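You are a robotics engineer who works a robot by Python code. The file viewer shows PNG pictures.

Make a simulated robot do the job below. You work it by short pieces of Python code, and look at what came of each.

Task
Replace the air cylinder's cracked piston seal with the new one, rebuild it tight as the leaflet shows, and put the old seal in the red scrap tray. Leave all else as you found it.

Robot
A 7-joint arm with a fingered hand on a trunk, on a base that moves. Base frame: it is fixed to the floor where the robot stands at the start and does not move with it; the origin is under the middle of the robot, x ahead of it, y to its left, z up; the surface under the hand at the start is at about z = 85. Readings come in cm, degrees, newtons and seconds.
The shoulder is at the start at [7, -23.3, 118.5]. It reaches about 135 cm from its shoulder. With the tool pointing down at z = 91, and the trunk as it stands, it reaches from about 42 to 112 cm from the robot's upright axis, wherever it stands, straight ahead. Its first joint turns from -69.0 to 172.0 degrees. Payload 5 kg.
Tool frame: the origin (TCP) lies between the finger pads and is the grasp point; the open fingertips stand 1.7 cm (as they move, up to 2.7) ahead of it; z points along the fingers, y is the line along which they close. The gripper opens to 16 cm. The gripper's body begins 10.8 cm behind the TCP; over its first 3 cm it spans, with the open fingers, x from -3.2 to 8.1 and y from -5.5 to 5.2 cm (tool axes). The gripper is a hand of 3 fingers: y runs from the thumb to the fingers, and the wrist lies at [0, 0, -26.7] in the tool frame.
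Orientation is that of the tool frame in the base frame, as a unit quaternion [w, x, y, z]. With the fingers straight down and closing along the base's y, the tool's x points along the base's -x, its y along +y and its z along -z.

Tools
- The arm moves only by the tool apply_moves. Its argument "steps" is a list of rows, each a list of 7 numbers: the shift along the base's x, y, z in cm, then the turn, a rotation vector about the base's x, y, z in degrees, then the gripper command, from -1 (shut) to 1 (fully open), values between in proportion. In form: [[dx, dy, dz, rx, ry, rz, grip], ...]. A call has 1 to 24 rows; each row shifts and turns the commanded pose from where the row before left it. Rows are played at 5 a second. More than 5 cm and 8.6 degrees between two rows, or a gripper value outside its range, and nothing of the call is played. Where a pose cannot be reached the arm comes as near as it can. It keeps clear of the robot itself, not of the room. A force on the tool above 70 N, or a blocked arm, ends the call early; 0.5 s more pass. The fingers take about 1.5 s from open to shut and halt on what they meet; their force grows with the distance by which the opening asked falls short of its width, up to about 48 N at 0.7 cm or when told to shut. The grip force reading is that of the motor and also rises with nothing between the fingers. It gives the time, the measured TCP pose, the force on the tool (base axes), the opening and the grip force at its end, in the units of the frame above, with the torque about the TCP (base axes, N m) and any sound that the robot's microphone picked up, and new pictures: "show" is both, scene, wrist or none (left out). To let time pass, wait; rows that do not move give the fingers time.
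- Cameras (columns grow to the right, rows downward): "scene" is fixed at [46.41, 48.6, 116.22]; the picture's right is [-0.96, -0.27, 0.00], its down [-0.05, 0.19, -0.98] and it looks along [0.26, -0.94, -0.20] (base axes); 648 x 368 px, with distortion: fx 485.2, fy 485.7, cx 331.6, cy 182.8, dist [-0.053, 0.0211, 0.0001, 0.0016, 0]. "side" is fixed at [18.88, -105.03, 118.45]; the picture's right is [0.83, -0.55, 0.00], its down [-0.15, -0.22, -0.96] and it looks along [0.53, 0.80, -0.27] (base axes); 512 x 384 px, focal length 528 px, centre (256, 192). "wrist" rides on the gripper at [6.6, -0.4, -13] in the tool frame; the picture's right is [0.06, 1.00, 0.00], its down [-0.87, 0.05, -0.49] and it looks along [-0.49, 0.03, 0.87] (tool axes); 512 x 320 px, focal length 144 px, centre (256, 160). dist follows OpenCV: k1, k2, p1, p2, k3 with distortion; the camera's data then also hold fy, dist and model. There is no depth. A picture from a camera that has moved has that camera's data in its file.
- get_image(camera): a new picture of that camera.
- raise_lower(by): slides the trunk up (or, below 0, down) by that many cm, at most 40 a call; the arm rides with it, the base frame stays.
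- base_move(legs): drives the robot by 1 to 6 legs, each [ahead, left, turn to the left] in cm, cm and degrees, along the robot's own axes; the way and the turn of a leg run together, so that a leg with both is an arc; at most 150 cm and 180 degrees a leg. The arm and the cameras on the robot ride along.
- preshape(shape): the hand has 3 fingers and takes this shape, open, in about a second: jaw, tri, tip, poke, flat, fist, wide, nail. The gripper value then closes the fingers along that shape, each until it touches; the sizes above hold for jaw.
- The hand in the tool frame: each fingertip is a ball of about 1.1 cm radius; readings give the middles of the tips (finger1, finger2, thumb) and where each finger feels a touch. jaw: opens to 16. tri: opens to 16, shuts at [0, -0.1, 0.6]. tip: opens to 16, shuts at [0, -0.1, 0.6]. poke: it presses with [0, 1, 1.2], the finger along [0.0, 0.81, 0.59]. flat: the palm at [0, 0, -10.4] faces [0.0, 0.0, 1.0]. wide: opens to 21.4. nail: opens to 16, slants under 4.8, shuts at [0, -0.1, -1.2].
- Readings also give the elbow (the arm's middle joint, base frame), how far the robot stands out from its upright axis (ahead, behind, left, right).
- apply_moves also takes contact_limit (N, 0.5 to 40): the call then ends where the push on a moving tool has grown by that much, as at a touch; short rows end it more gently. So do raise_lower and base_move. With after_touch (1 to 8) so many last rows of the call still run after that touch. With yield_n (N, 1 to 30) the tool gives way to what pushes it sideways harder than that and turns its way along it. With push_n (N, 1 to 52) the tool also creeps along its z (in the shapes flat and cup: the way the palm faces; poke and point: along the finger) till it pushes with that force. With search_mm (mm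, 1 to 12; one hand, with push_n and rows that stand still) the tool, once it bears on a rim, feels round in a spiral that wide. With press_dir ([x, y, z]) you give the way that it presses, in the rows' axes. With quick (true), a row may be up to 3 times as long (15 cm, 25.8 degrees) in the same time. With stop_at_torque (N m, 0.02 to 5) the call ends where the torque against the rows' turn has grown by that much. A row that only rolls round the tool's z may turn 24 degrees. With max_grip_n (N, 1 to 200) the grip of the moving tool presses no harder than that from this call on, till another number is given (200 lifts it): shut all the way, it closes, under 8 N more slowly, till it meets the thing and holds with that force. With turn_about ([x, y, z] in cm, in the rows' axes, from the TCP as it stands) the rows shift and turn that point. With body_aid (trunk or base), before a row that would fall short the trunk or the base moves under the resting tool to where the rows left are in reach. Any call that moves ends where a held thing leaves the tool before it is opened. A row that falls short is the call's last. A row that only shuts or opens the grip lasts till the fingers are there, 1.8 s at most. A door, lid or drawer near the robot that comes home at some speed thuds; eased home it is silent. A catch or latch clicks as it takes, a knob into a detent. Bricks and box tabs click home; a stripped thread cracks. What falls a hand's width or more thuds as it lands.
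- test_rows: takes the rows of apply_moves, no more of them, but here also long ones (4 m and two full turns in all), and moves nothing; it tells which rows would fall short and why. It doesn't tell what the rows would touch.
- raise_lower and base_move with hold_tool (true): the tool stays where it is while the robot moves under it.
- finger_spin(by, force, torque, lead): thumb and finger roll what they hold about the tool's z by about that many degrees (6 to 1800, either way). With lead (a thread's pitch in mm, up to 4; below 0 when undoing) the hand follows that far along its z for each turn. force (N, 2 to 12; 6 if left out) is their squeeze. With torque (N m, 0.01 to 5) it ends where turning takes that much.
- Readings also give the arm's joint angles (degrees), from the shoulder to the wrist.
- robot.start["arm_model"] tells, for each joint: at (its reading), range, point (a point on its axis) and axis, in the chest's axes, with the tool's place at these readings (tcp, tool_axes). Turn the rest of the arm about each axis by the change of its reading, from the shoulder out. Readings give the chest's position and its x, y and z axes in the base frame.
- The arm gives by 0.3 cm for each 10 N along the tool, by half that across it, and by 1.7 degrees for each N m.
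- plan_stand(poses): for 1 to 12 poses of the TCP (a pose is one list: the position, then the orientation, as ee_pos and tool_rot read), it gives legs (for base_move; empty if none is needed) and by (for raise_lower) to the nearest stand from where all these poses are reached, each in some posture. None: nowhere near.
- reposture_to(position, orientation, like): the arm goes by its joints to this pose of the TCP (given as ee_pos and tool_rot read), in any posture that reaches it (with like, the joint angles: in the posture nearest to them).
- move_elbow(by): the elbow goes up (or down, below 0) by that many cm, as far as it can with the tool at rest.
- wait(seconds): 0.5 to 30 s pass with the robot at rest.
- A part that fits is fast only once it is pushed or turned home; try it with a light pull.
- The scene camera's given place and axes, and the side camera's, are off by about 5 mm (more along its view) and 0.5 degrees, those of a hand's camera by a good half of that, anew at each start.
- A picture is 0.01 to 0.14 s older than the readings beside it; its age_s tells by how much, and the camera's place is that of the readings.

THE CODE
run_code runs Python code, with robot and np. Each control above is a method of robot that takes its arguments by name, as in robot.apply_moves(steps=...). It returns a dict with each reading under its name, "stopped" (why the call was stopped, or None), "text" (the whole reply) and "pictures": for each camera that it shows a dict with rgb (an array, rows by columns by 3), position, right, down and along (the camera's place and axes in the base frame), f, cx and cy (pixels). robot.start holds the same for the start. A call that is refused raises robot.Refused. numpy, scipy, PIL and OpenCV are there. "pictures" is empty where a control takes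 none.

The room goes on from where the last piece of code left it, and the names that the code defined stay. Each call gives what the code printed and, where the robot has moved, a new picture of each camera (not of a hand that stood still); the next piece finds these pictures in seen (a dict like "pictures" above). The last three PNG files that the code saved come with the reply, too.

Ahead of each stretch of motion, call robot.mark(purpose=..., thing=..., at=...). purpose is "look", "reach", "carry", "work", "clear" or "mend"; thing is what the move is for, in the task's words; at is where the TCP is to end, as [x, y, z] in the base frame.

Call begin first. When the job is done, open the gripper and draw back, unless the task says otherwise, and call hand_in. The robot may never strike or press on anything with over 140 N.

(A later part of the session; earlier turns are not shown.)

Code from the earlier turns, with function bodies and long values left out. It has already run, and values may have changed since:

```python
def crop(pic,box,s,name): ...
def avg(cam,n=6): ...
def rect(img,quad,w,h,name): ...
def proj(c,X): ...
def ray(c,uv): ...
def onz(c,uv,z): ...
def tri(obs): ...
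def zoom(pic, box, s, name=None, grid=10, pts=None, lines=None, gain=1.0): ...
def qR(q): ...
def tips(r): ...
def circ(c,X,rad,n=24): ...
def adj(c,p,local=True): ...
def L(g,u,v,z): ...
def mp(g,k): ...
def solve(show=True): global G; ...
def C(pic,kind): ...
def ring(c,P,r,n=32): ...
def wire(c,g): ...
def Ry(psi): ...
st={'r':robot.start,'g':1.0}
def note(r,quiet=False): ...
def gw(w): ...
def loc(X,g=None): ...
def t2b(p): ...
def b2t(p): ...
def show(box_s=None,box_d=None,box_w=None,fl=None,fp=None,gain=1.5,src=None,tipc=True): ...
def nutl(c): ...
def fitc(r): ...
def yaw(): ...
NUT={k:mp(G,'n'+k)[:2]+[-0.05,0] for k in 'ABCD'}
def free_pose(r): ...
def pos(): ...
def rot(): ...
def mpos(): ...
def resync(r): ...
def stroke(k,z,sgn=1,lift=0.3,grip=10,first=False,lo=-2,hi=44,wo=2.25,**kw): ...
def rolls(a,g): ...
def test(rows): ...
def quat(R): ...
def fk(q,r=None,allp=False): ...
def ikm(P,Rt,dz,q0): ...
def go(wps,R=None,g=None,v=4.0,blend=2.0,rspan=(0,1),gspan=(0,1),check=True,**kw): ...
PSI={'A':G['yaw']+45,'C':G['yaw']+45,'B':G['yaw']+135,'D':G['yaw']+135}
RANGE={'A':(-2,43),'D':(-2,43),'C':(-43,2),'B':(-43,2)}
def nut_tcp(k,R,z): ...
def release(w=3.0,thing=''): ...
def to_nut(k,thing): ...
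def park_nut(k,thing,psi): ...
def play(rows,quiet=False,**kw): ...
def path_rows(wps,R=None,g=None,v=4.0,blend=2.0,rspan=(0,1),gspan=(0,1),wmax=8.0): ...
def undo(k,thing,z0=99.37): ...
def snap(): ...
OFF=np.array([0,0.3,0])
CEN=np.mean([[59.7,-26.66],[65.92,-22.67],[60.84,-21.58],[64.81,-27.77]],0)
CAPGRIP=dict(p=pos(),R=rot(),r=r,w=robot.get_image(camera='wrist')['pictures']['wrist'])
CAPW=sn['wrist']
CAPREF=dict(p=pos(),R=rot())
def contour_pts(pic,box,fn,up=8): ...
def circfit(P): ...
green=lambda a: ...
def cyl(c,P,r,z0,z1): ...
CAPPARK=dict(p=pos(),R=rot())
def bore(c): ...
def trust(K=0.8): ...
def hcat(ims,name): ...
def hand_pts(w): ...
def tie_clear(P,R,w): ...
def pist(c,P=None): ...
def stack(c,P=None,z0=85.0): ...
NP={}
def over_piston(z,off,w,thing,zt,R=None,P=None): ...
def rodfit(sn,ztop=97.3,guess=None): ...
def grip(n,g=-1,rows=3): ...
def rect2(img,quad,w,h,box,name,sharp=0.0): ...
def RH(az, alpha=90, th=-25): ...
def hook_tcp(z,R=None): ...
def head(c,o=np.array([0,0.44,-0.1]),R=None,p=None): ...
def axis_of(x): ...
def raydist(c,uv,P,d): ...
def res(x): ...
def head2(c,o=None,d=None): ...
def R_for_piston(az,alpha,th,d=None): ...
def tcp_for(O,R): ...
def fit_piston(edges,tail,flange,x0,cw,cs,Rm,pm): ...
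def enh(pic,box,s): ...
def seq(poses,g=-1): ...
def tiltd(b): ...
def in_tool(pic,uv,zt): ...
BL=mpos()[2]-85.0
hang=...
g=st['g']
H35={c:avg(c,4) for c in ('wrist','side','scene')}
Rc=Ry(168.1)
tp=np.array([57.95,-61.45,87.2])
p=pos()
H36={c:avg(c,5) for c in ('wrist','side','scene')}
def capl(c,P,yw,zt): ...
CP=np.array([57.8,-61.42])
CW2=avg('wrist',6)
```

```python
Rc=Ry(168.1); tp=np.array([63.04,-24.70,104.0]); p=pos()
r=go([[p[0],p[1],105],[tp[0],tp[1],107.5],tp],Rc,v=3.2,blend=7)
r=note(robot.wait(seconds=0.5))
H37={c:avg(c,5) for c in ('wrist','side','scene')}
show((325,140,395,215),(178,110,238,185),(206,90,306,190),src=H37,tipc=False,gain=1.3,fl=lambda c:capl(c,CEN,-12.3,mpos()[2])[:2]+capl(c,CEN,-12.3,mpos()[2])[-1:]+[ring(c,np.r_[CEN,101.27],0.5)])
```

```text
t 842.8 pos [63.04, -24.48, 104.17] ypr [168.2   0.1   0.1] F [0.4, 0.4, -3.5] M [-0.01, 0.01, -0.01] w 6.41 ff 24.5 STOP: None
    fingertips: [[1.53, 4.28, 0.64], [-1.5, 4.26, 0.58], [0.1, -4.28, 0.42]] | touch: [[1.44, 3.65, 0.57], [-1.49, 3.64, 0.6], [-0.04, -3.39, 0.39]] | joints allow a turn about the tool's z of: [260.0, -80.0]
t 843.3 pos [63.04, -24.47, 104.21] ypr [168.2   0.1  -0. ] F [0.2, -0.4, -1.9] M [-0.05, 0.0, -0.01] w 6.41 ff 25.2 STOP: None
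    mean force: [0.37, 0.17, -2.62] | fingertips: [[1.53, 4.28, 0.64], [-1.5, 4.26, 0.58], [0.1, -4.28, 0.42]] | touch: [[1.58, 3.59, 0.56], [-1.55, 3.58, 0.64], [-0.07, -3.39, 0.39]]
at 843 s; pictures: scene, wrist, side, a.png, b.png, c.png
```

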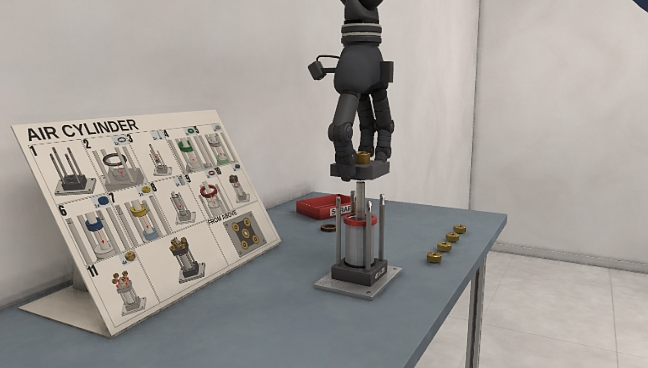

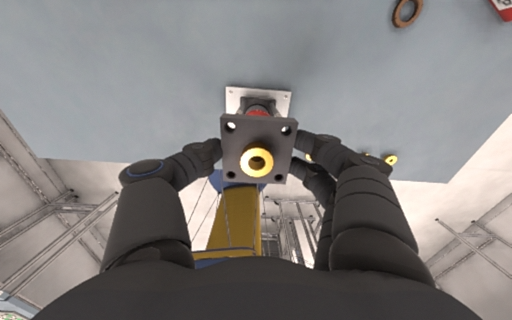

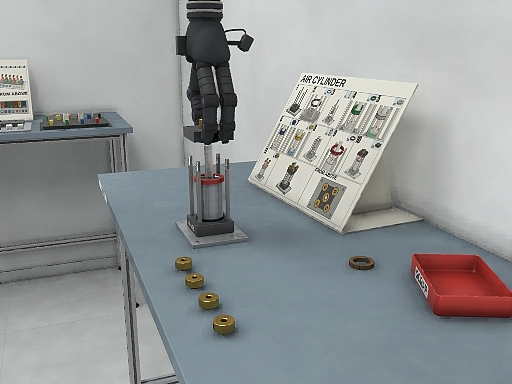

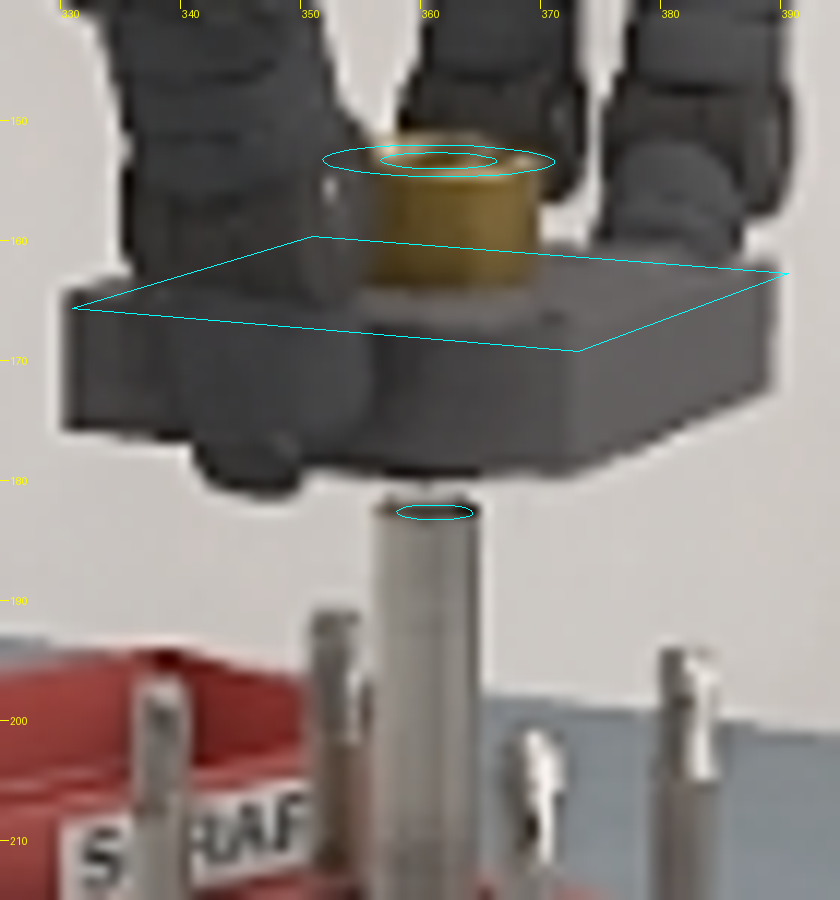

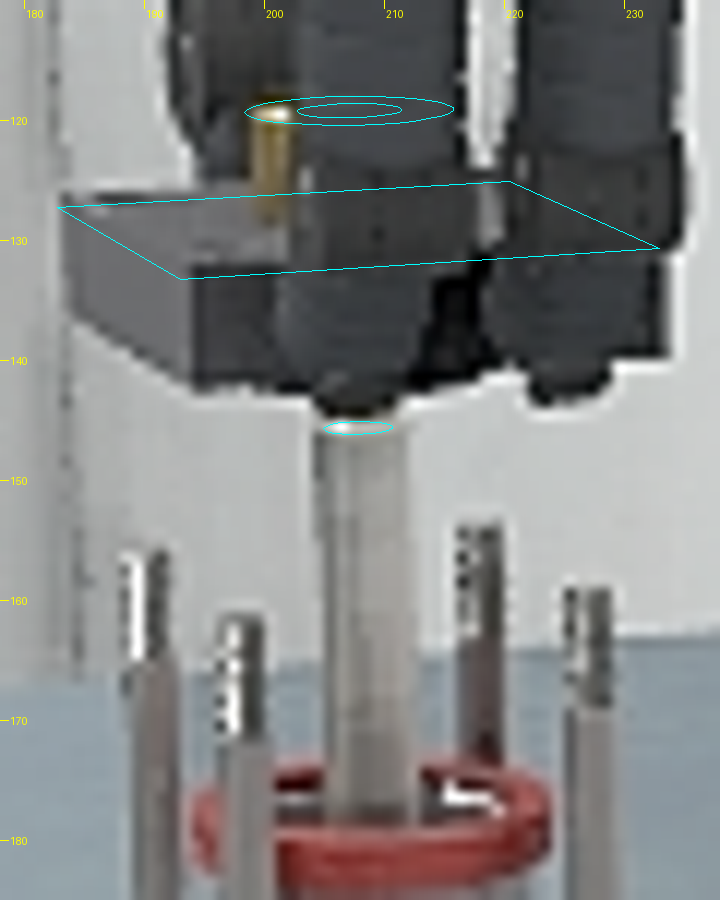

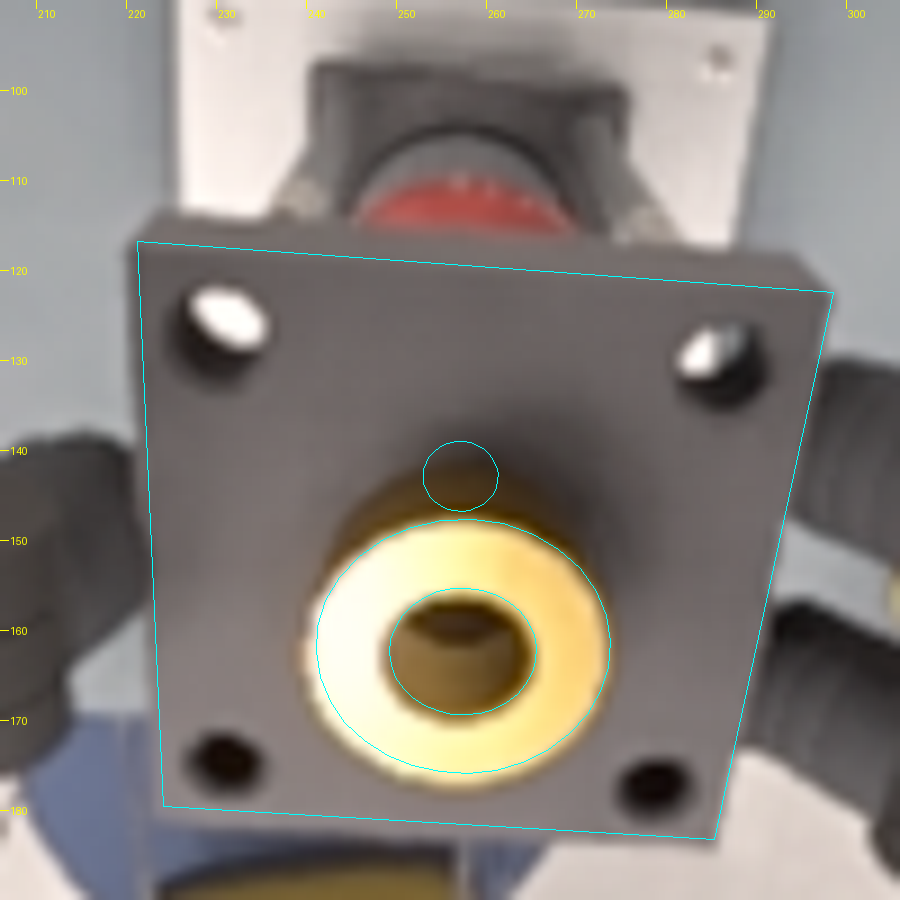

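```python
r=play([[-0.07,-0.11,-0.2,0,0,0,-1]]+[[0,0,-0.4,0,0,0,-1]]*6,contact_limit=3)
H38={c:avg(c,5) for c in ('wrist','side','scene')}
show((325,160,395,225),(178,125,238,190),(206,90,306,190),src=H38,tipc=False,gain=1.3,fl=lambda c:capl(c,CEN,-12.3,mpos()[2])[-1:]+capl(c,CEN,-12.3,mpos()[2]-1.82)[-1:])
```

```text
t 845.1 pos [63.0, -24.77, 101.47] ypr [168.2   0.1   0.1] F [-0.4, 0.3, -2.5] M [0.02, 0.01, 0.01] w 6.41 ff 25.0 STOP: None
    fingertips: [[1.53, 4.28, 0.64], [-1.5, 4.26, 0.58], [0.1, -4.28, 0.42]] | touch: [[1.54, 3.63, 0.6], [-1.51, 3.62, 0.56], [-0.07, -3.43, 0.48]] | joints allow a turn about the tool's z of: [260.0, -80.0]
at 845 s; pictures: scene, wrist, side, a.png, b.png, c.png
```

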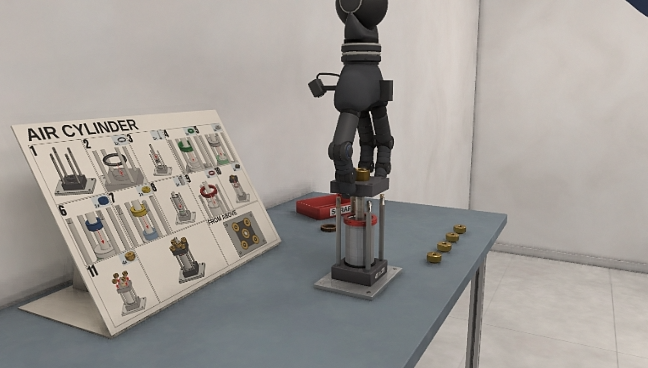

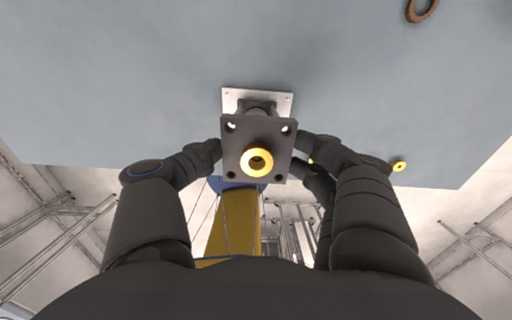

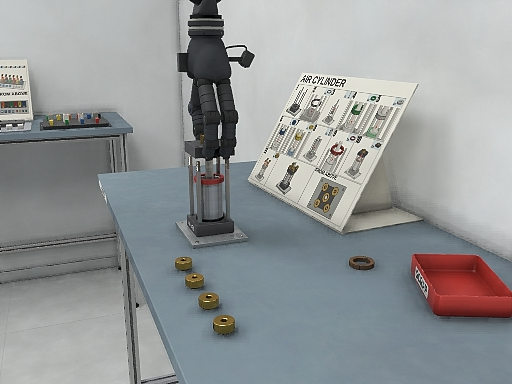

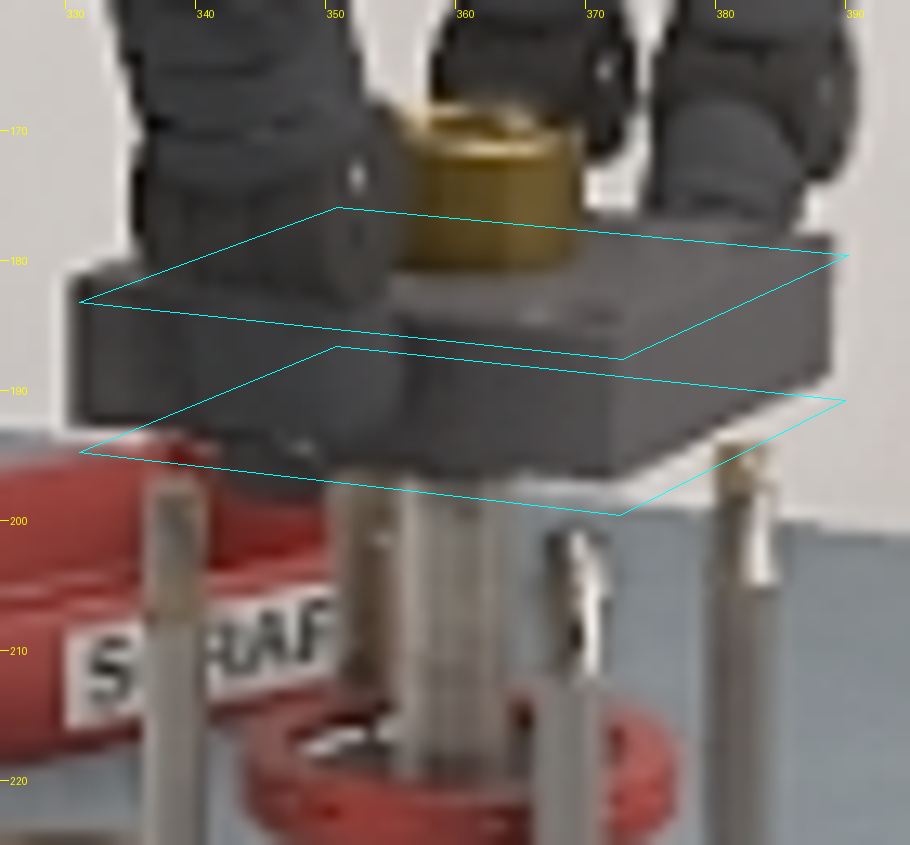

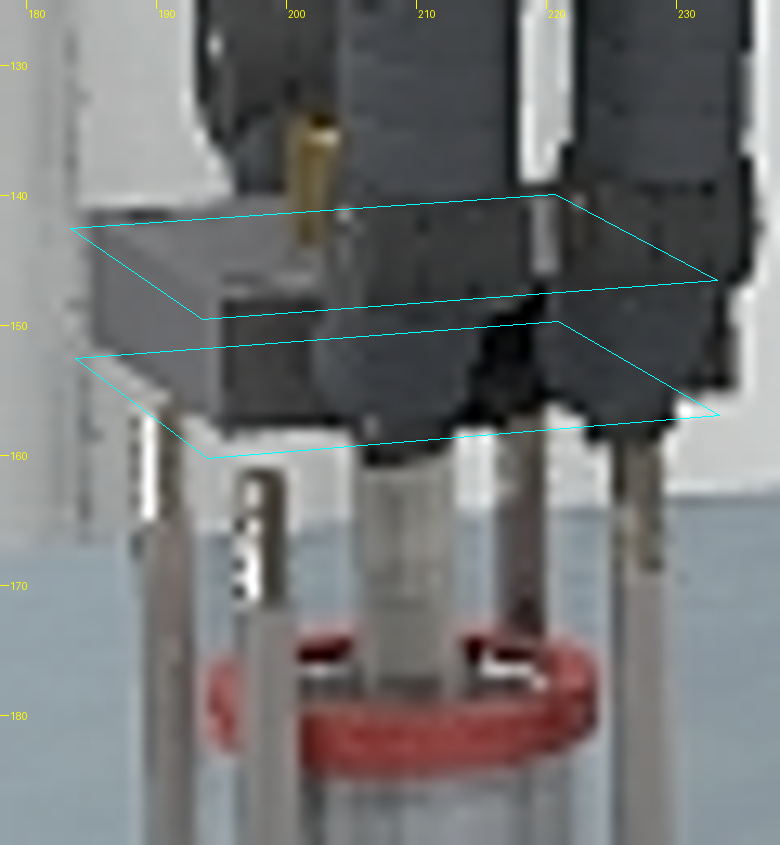

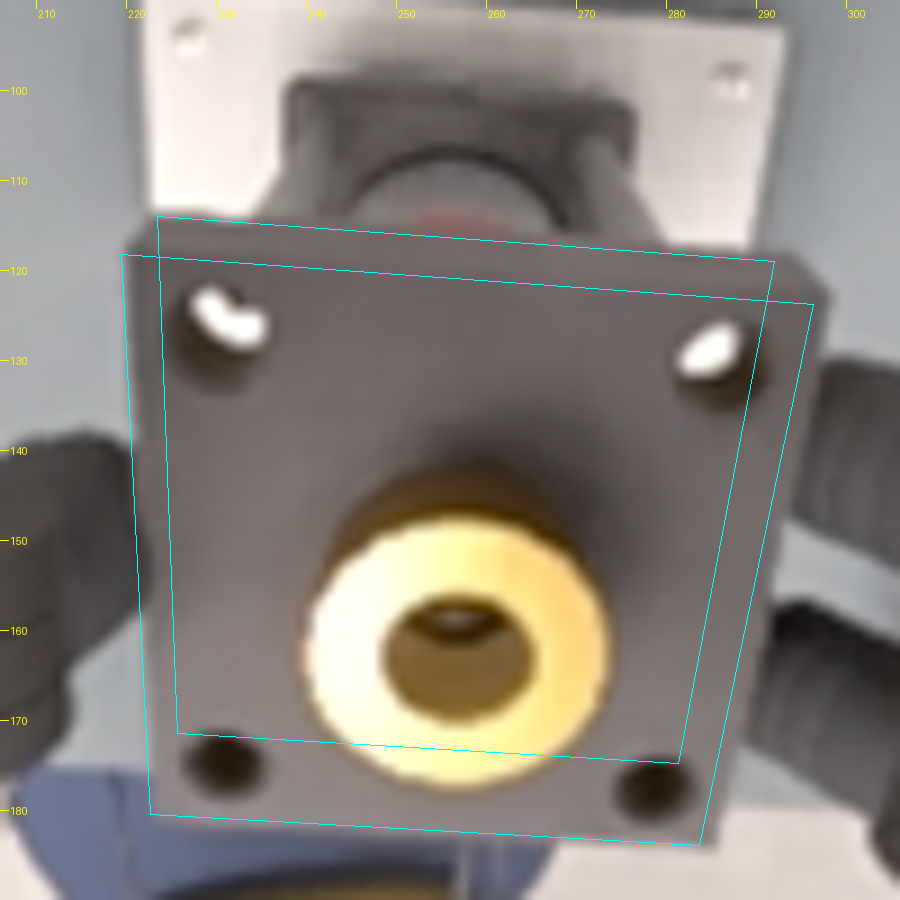

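```python
r=play([[-0.1,0.1,-0.2,0,0,0,-1]]+[[0,0,-0.35,0,0,0,-1]]*13,contact_limit=5)
H39={c:avg(c,5) for c in ('wrist','side','scene')}
show((325,175,395,240),(178,135,238,200),(206,90,306,190),src=H39,tipc=False,gain=1.3,fl=lambda c:capl(c,CEN,-12.3,97.42)[-1:])
```

```text
t 848.5 pos [62.91, -24.63, 97.19] ypr [168.2   0.1   0.1] F [1.4, -0.1, -0.2] M [0.0, 0.0, 0.0] w 6.19 ff 25.0 STOP: stopped in row 14: the force on the tool changed by as much as was asked; the commanded pose now lies on the row's line, as far along as the tool got
    fingertips: [[1.5, 4.19, 0.57], [-1.53, 4.2, 0.62], [-0.06, -4.09, 0.34]] | touch: [[1.54, 3.54, 0.55], [-1.5, 3.62, 0.65], [-0.04, -3.42, 0.38]] | joints allow a turn about the tool's z of: [260.0, -80.0] | stopped in row 14: the force on the tool changed by as much as was asked; the commanded pose now lies on the row's line, as far along as the tool got
at 849 s; pictures: scene, wrist, side, a.png, b.png, c.png
```

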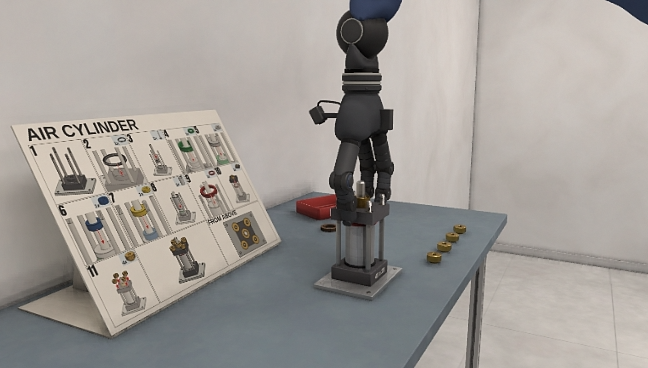

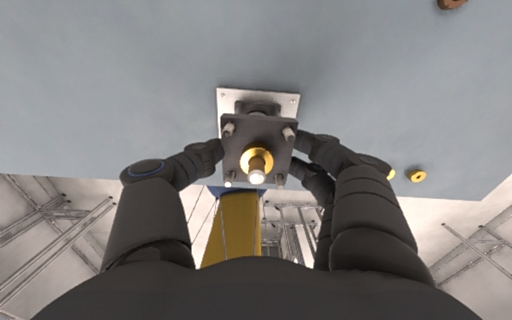

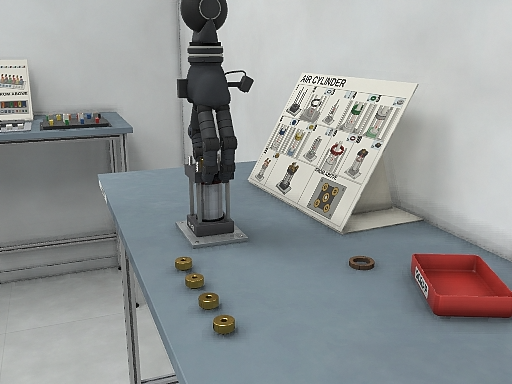

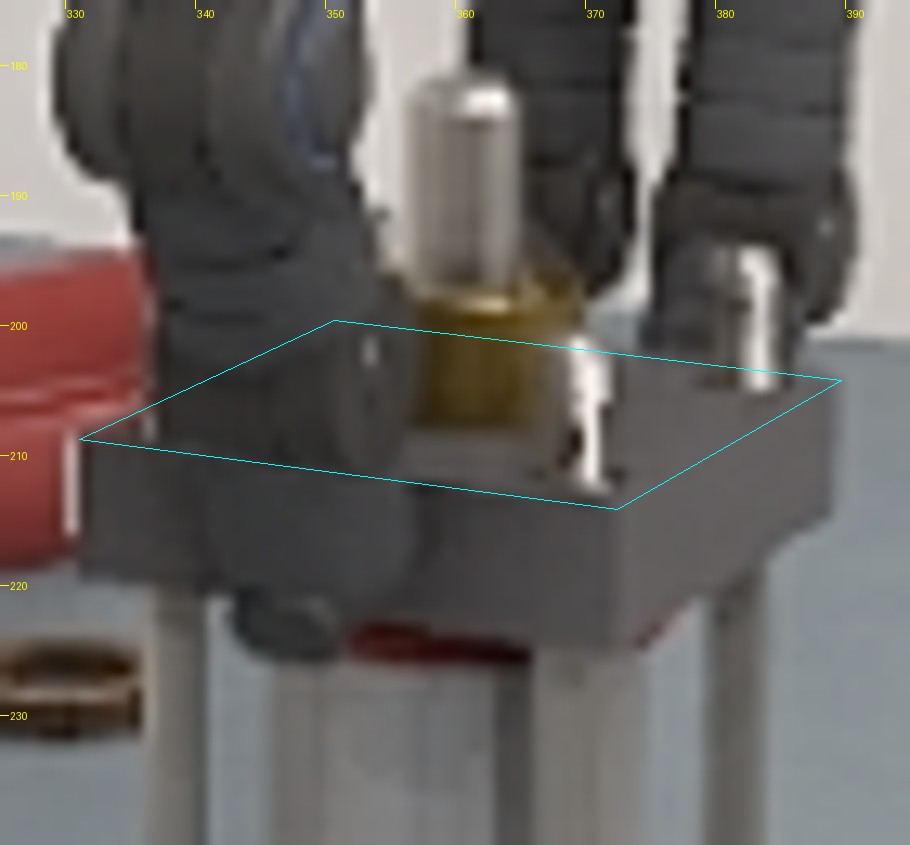

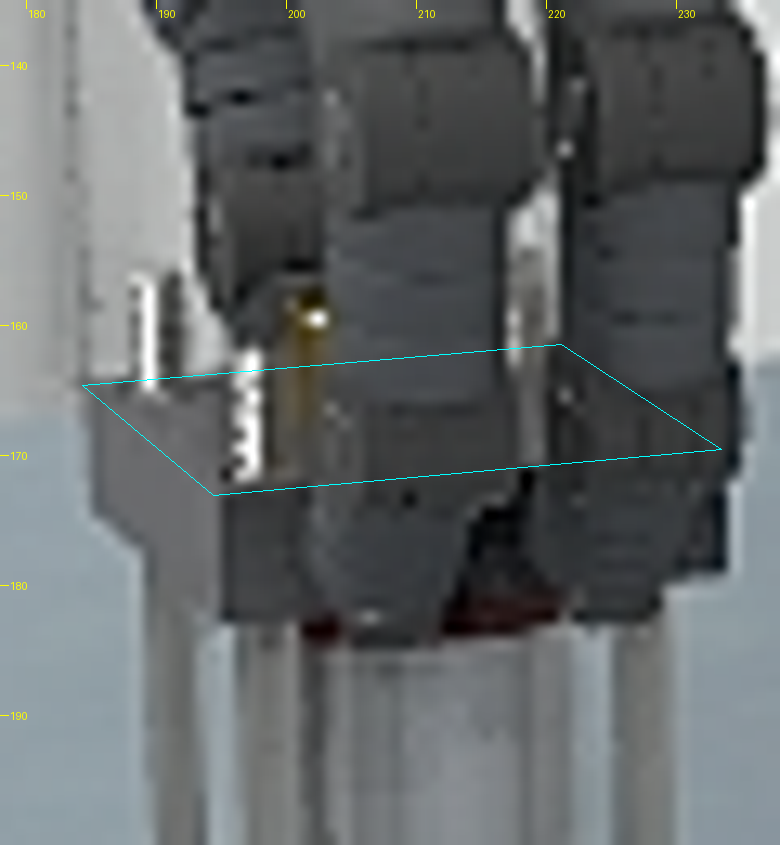

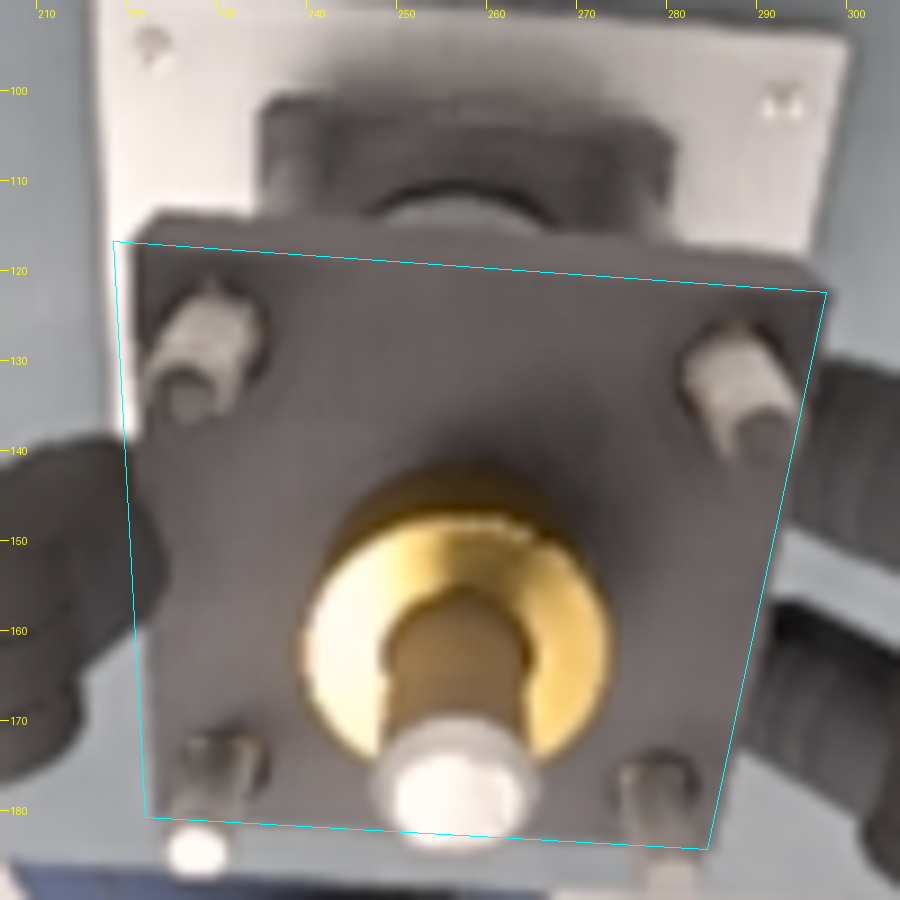

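```python
print(NUT,NP,PSI,RANGE,OFF)
robot.mark(purpose='clear',thing='cap',at=[62.9,-24.6,104])
r=play([[0,0,0.05,0,0,0,gw(7.8)]],quiet=True)
def over_nut(src,k,first=False,zup=104.5):
    Rk=Ry(PSI[k]+np.mean(RANGE[k])); tp=np.r_[NP[src][:2],86.88]-Rk@OFF; p=pos()
    robot.mark(purpose='reach',thing='brass nut',at=list(tp))
    r=go([[p[0],p[1],zup+1.5],[tp[0],tp[1],zup-1],tp+[0,0,1.8]],Rk,gw(2.7),v=3.6,blend=4,rspan=(.2,.85),gspan=(.3,.7))
    return Rk,tp
Rk,tpn=over_nut('A','D')
H40={c:avg(c,4) for c in ('wrist','side','scene')}
show((325,175,395,240),(178,135,238,200),(216,105,296,185),src=H40,tipc=False,gain=1.3,fl=lambda c:[ring(c,np.r_[NP['A'][:2],86.5],1.33),ring(c,np.r_[NP['A'][:2],86.5],0.4)]+[ring(c,np.r_[NUT[k],99.1],0.35) for k in 'ABCD'])
```

```text
{'A': array([ 59.7 , -26.66]), 'B': array([ 60.81, -21.55]), 'C': array([ 65.92, -22.66]), 'D': array([ 64.81, -27.77])} {'A': array([ 51.66, -36.34,  86.47]), 'C': array([ 50.3 , -42.92,  86.53]), 'B': array([ 49.  , -49.37,  86.52]), 'D': array([ 47.63, -55.75,  86.48])} {'A': np.float64(32.69460551089715), 'C': np.float64(32.69460551089715), 'B': np.float64(122.69460551089715), 'D': np.float64(122.69460551089715)} {'A': (-2, 43), 'D': (-3, 45), 'C': (-43, 2), 'B': (-43, 2)} [0.  0.3 0. ]
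t 853.5 pos [51.81, -36.13, 88.65] ypr [143.7  -0.2   0.1] F [0.4, -0.4, -0.4] M [0.0, 0.03, -0.02] w 2.77 ff 0.2 STOP: None
    fingertips: [[1.52, 2.39, 0.59], [-1.55, 2.39, 0.59], [-0.03, -2.59, 0.51]] | joints allow a turn about the tool's z of: [240.0, -90.0]
at 854 s; pictures: scene, wrist, side, a.png, b.png, c.png
```

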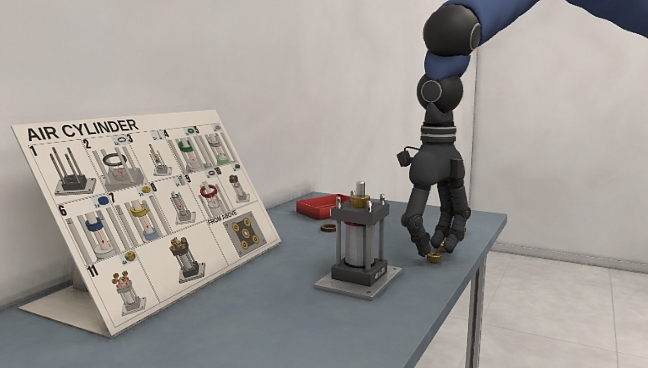

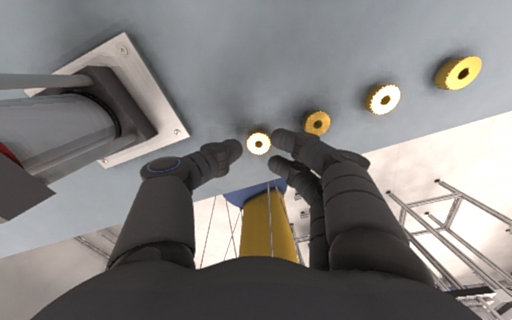

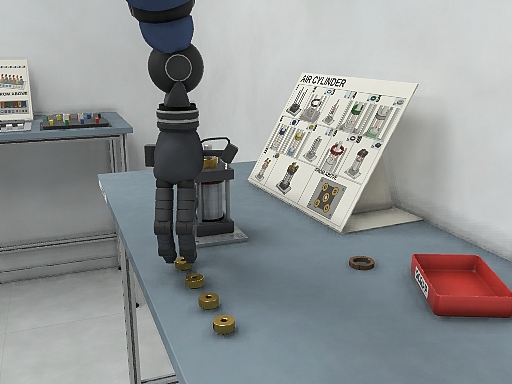

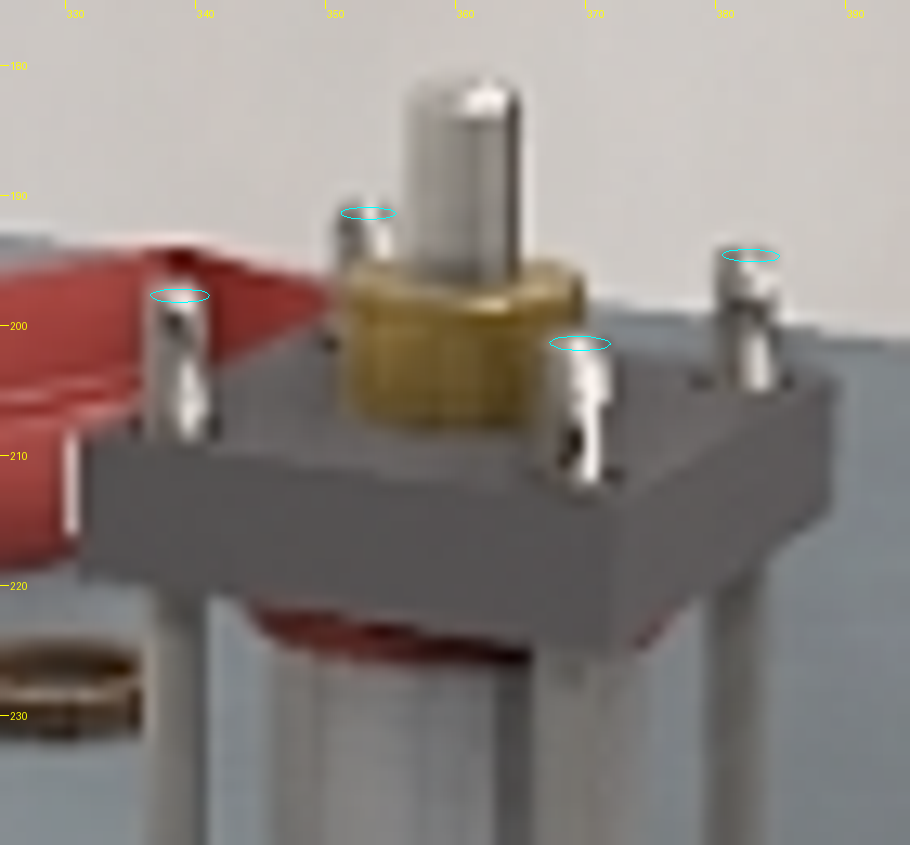

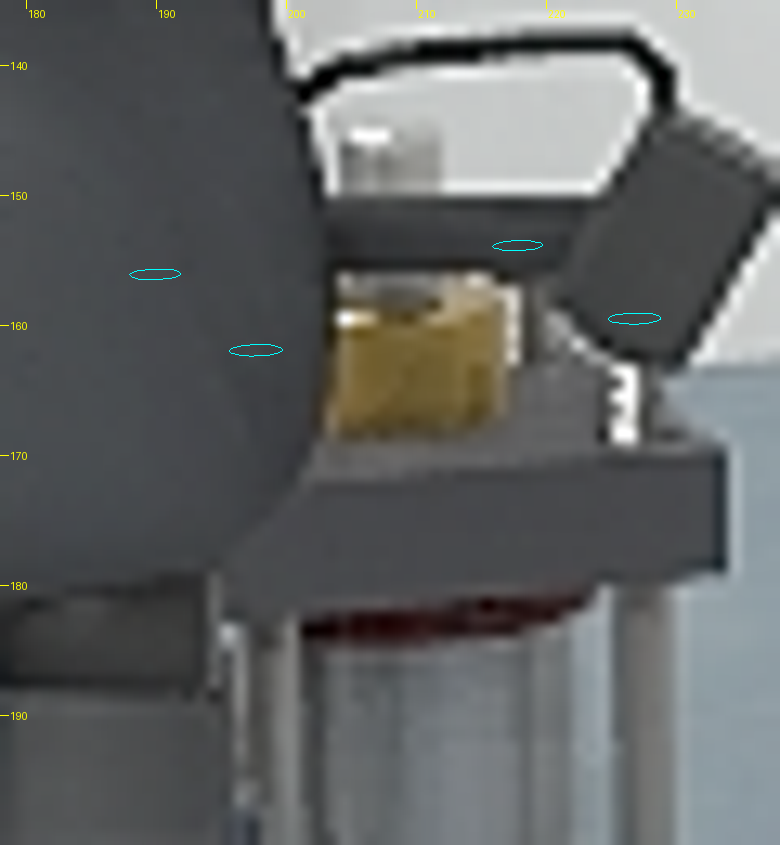

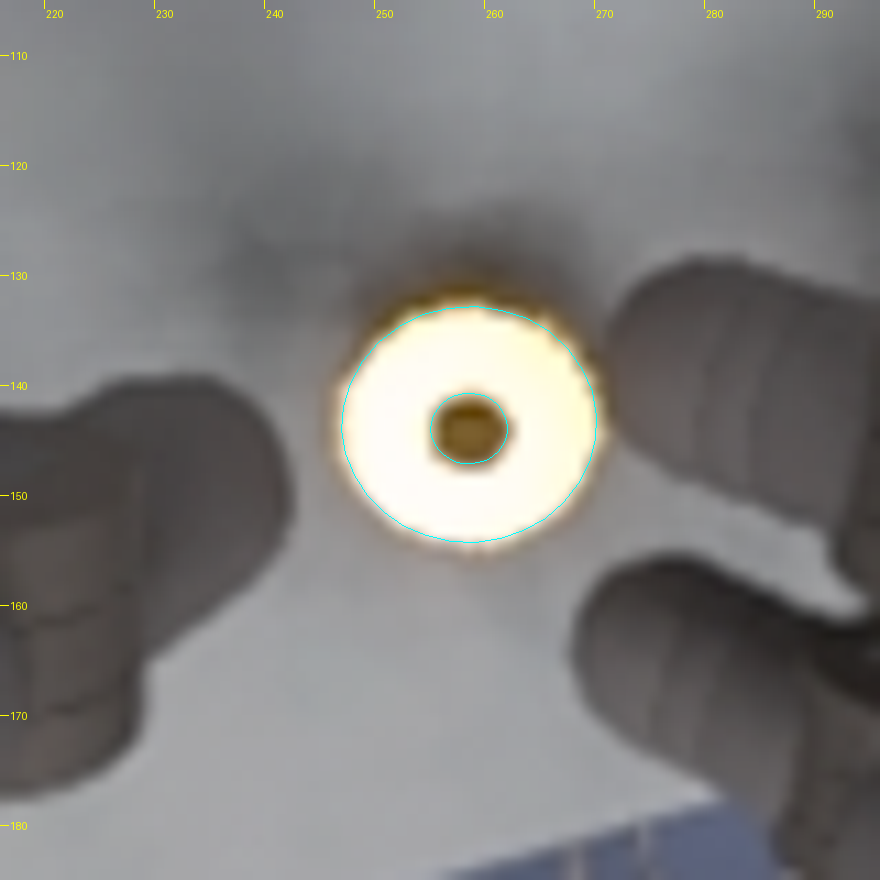

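```python
def take_nut(k,Rk,tp):
    trust()
    r=go([tp-[0,0,0.05]],Rk,v=0.55,contact_limit=2)
    r=grip(8)
    nb=mpos()[2]-85.0
    W=avg('wrist',3)
    t=np.r_[NUT[k],99.1+nb+0.7]-Rk@OFF; p=pos()
    robot.mark(purpose='carry',thing='brass nut',at=[t[0],t[1],99.6])
    r=go([[p[0],p[1],105],[t[0],t[1],105],t],Rk,v=3.2,blend=3.2)
    r=note(robot.wait(seconds=0.5))
    return nb
def look_nut(k,nb):
    H={c:avg(c,5) for c in ('wrist','side','scene')}
    def fl(c):
        o=mpos()+qR(st['r']['tool_rot'])@OFF; zb=mpos()[2]-nb
        return [ring(c,np.r_[o[:2],zb+1.5],1.33),ring(c,np.r_[o[:2],zb+1.5],0.4),ring(c,np.r_[o[:2],zb],0.4),ring(c,np.r_[NUT[k],97.42],0.48)]+[ring(c,np.r_[NUT[j],99.1],0.35) for j in 'ABCD']
    us=proj(C(H['scene'],'s'),np.r_[NUT[k],99.6])[0].astype(int); ud=proj(C(H['side'],'d'),np.r_[NUT[k],99.6])[0].astype(int)
    show((us[0]-22,us[1]-22,us[0]+22,us[1]+20),(ud[0]-22,ud[1]-22,ud[0]+22,ud[1]+20),(216,105,300,185),src=H,tipc=False,gain=1.3,fl=fl)
    return H
nb=take_nut('D',Rk,tpn); print(nb)
H41=look_nut('D',nb)
```

```text
t 855.0 pos [51.91, -36.09, 86.87] ypr [143.7  -0.2   0.1] F [-0.2, -0.3, -0.1] M [0.02, 0.0, -0.02] w 2.77 ff 0.0 STOP: None
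    fingertips: [[1.52, 2.39, 0.59], [-1.55, 2.39, 0.59], [-0.03, -2.59, 0.51]] | joints allow a turn about the tool's z of: [240.0, -90.0]
t 856.1 pos [51.89, -36.12, 86.84] ypr [143.7  -0.2   0.1] F [-0.5, 0.1, 0.9] M [0.03, -0.01, -0.06] w 1.67 ff 5.5 STOP: None
    mean force: [0.26, 0.19, 0.87] | fingertips: [[1.53, 2.02, 0.65], [-1.51, 1.64, 0.64], [-0.01, -2.02, 0.51]] | touch: [[0.92, 1.3, 0.63], [-0.78, 0.99, 0.62], [0.3, -1.32, 0.79]] | joints allow a turn about the tool's z of: [240.0, -90.0]
t 857.1 pos [51.88, -36.13, 86.83] ypr [143.7  -0.2   0.1] F [0.2, -0.1, 0.6] M [-0.02, -0.02, 0.02] w 1.6 ff 7.4 STOP: None
    mean force: [0.09, 0.07, 0.4] | fingertips: [[1.53, 2.02, 0.65], [-1.51, 1.64, 0.64], [-0.04, -1.86, 0.48]] | touch: [[1.03, 1.24, 0.68], [-0.84, 1.1, 0.57], [0.17, -0.89, 0.5]] | joints allow a turn about the tool's z of: [240.0, -90.0]
touch circle: tool [0.16 0.35] r 1.24 base [ 51.79 -36.49  86.26]
t 860.4 pos [65.01, -27.43, 101.67] ypr [143.7  -0.2   0.1] F [0.9, 0.3, -0.2] M [0.0, 0.02, 0.01] w 1.58 ff 8.3 STOP: None
    fingertips: [[1.53, 2.02, 0.65], [-1.51, 1.64, 0.64], [-0.02, -1.92, 0.43]] | touch: [[1.02, 1.32, 0.61], [-0.77, 1.06, 0.57], [0.18, -0.89, 0.53]] | joints allow a turn about the tool's z of: [240.0, -100.0]
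t 860.9 pos [65.0, -27.44, 101.72] ypr [143.7  -0.1   0. ] F [0.2, 0.6, -0.8] M [-0.01, -0.03, -0.02] w 1.58 ff 8.2 STOP: None
    mean force: [-0.06, 0.58, -0.99] | fingertips: [[1.53, 2.02, 0.65], [-1.51, 1.64, 0.64], [-0.02, -1.92, 0.43]] | touch: [[0.93, 1.33, 0.54], [-0.81, 1.12, 0.59], [0.15, -0.89, 0.49]]
1.8299999999999983
at 861 s; pictures: scene, wrist, side, a.png, b.png, c.png
```

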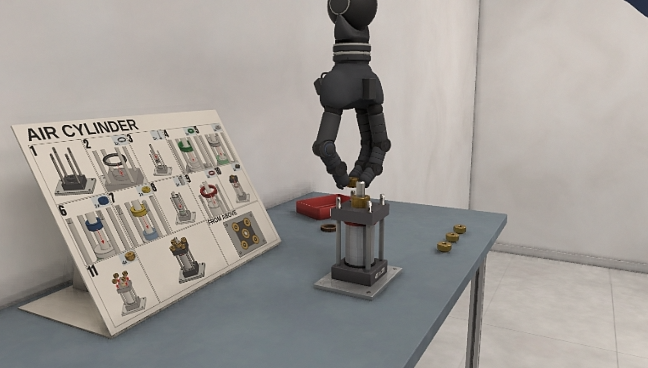

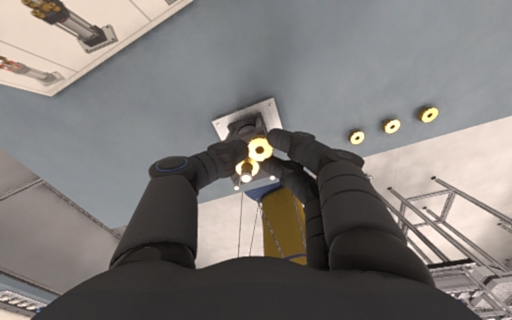

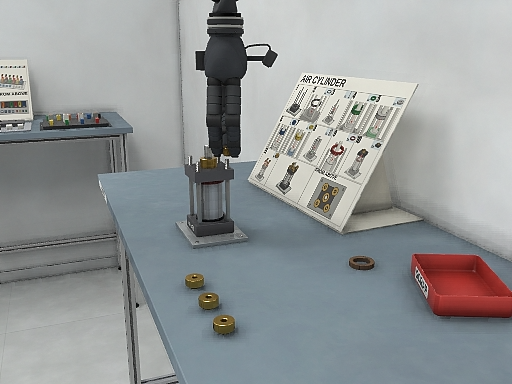

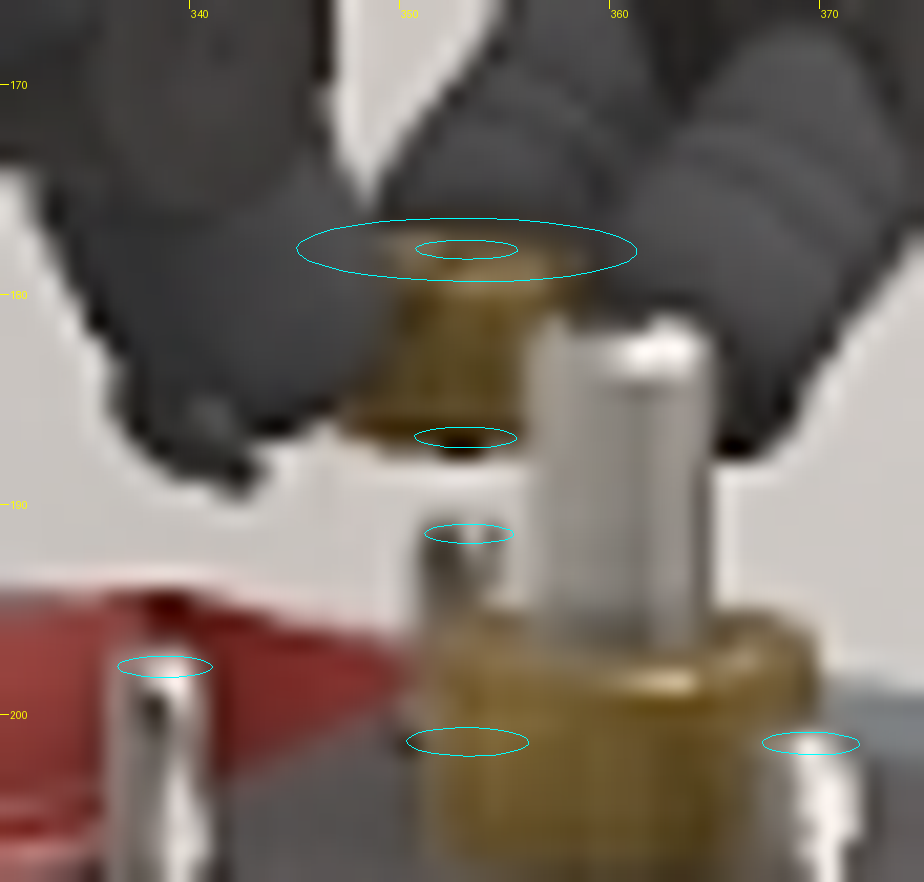

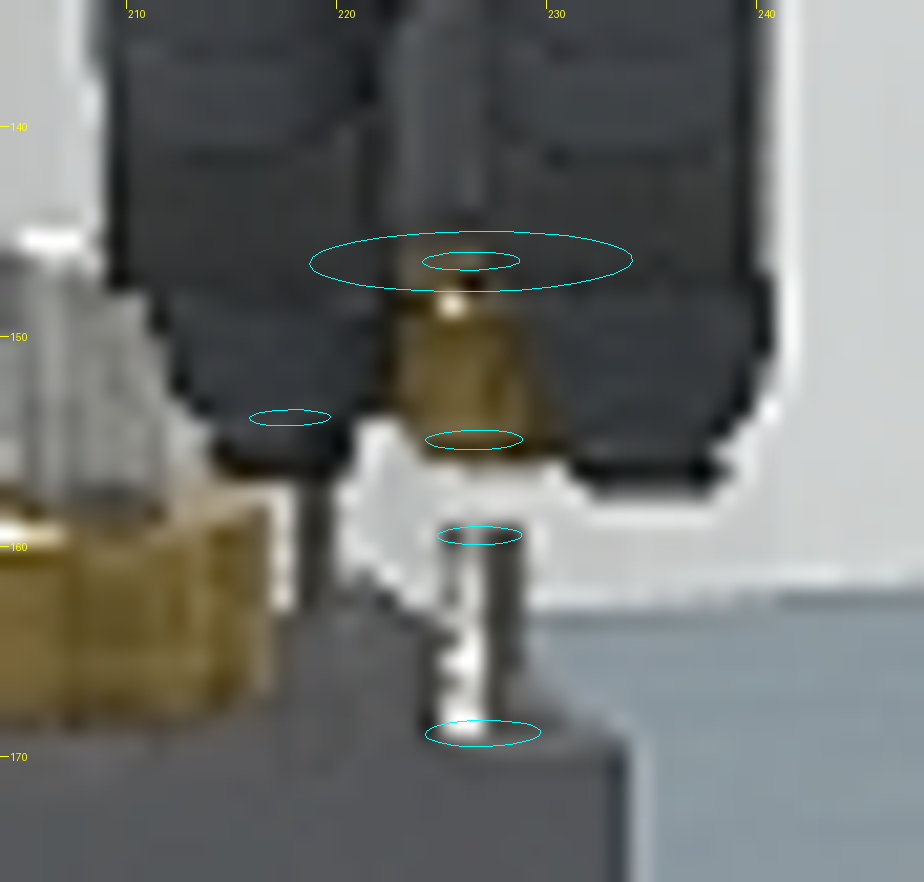

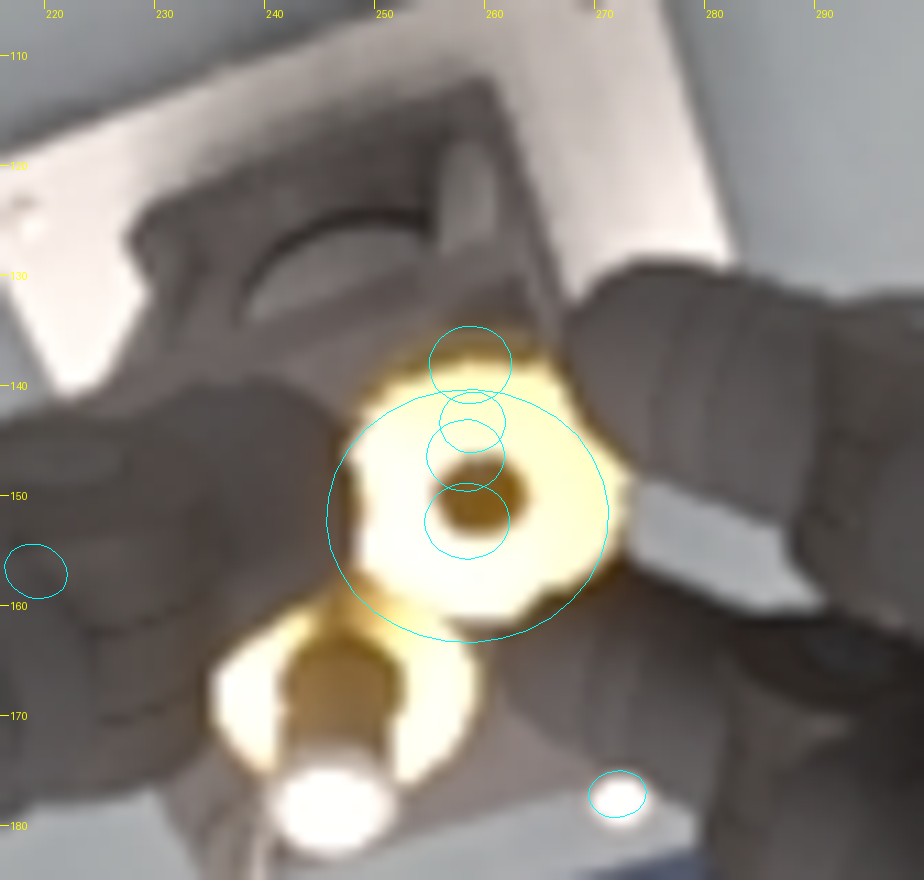

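```python
def put_nut(k,nb,H,uv):
    q=in_tool(H['wrist'],uv,nb-1.5); print('nut in tool',q)
    trust(0.9)
    d=np.r_[NUT[k],0]-t2b([q[0],q[1],0]); d[2]=-0.25; print('shift',d)
    r=play([list(d)+[0,0,0,-1]]+[[0,0,-0.3,0,0,0,-1]]*7,contact_limit=2.5)
    print('nut bottom',mpos()[2]-nb)
    return q
qn=put_nut('D',nb,H41,(259.6,150.0))
H42=look_nut('D',nb)
```

```text
nut in tool [0.09 0.35 0.33]
shift [-0.05  0.02 -0.25]
t 863.0 pos [64.95, -27.52, 99.8] ypr [143.7  -0.2   0.2] F [-2.6, 1.8, -3.6] M [0.0, 0.0, -0.02] w 1.55 ff 8.1 STOP: stopped in row 8: the force on the tool changed by as much as was asked; the commanded pose now lies on the row's line, as far along as the tool got
    fingertips: [[1.46, 1.93, 0.59], [-1.51, 1.64, 0.64], [-0.03, -1.93, 0.43]] | touch: [[0.91, 1.18, 0.61], [-0.91, 1.05, 0.58], [0.16, -0.96, 0.52]] | joints allow a turn about the tool's z of: [240.0, -100.0] | stopped in row 8: the force on the tool changed by as much as was asked; the commanded pose now lies on the row's line, as far along as the tool got
nut bottom 97.97
at 863 s; pictures: scene, wrist, side, a.png, b.png, c.png
```

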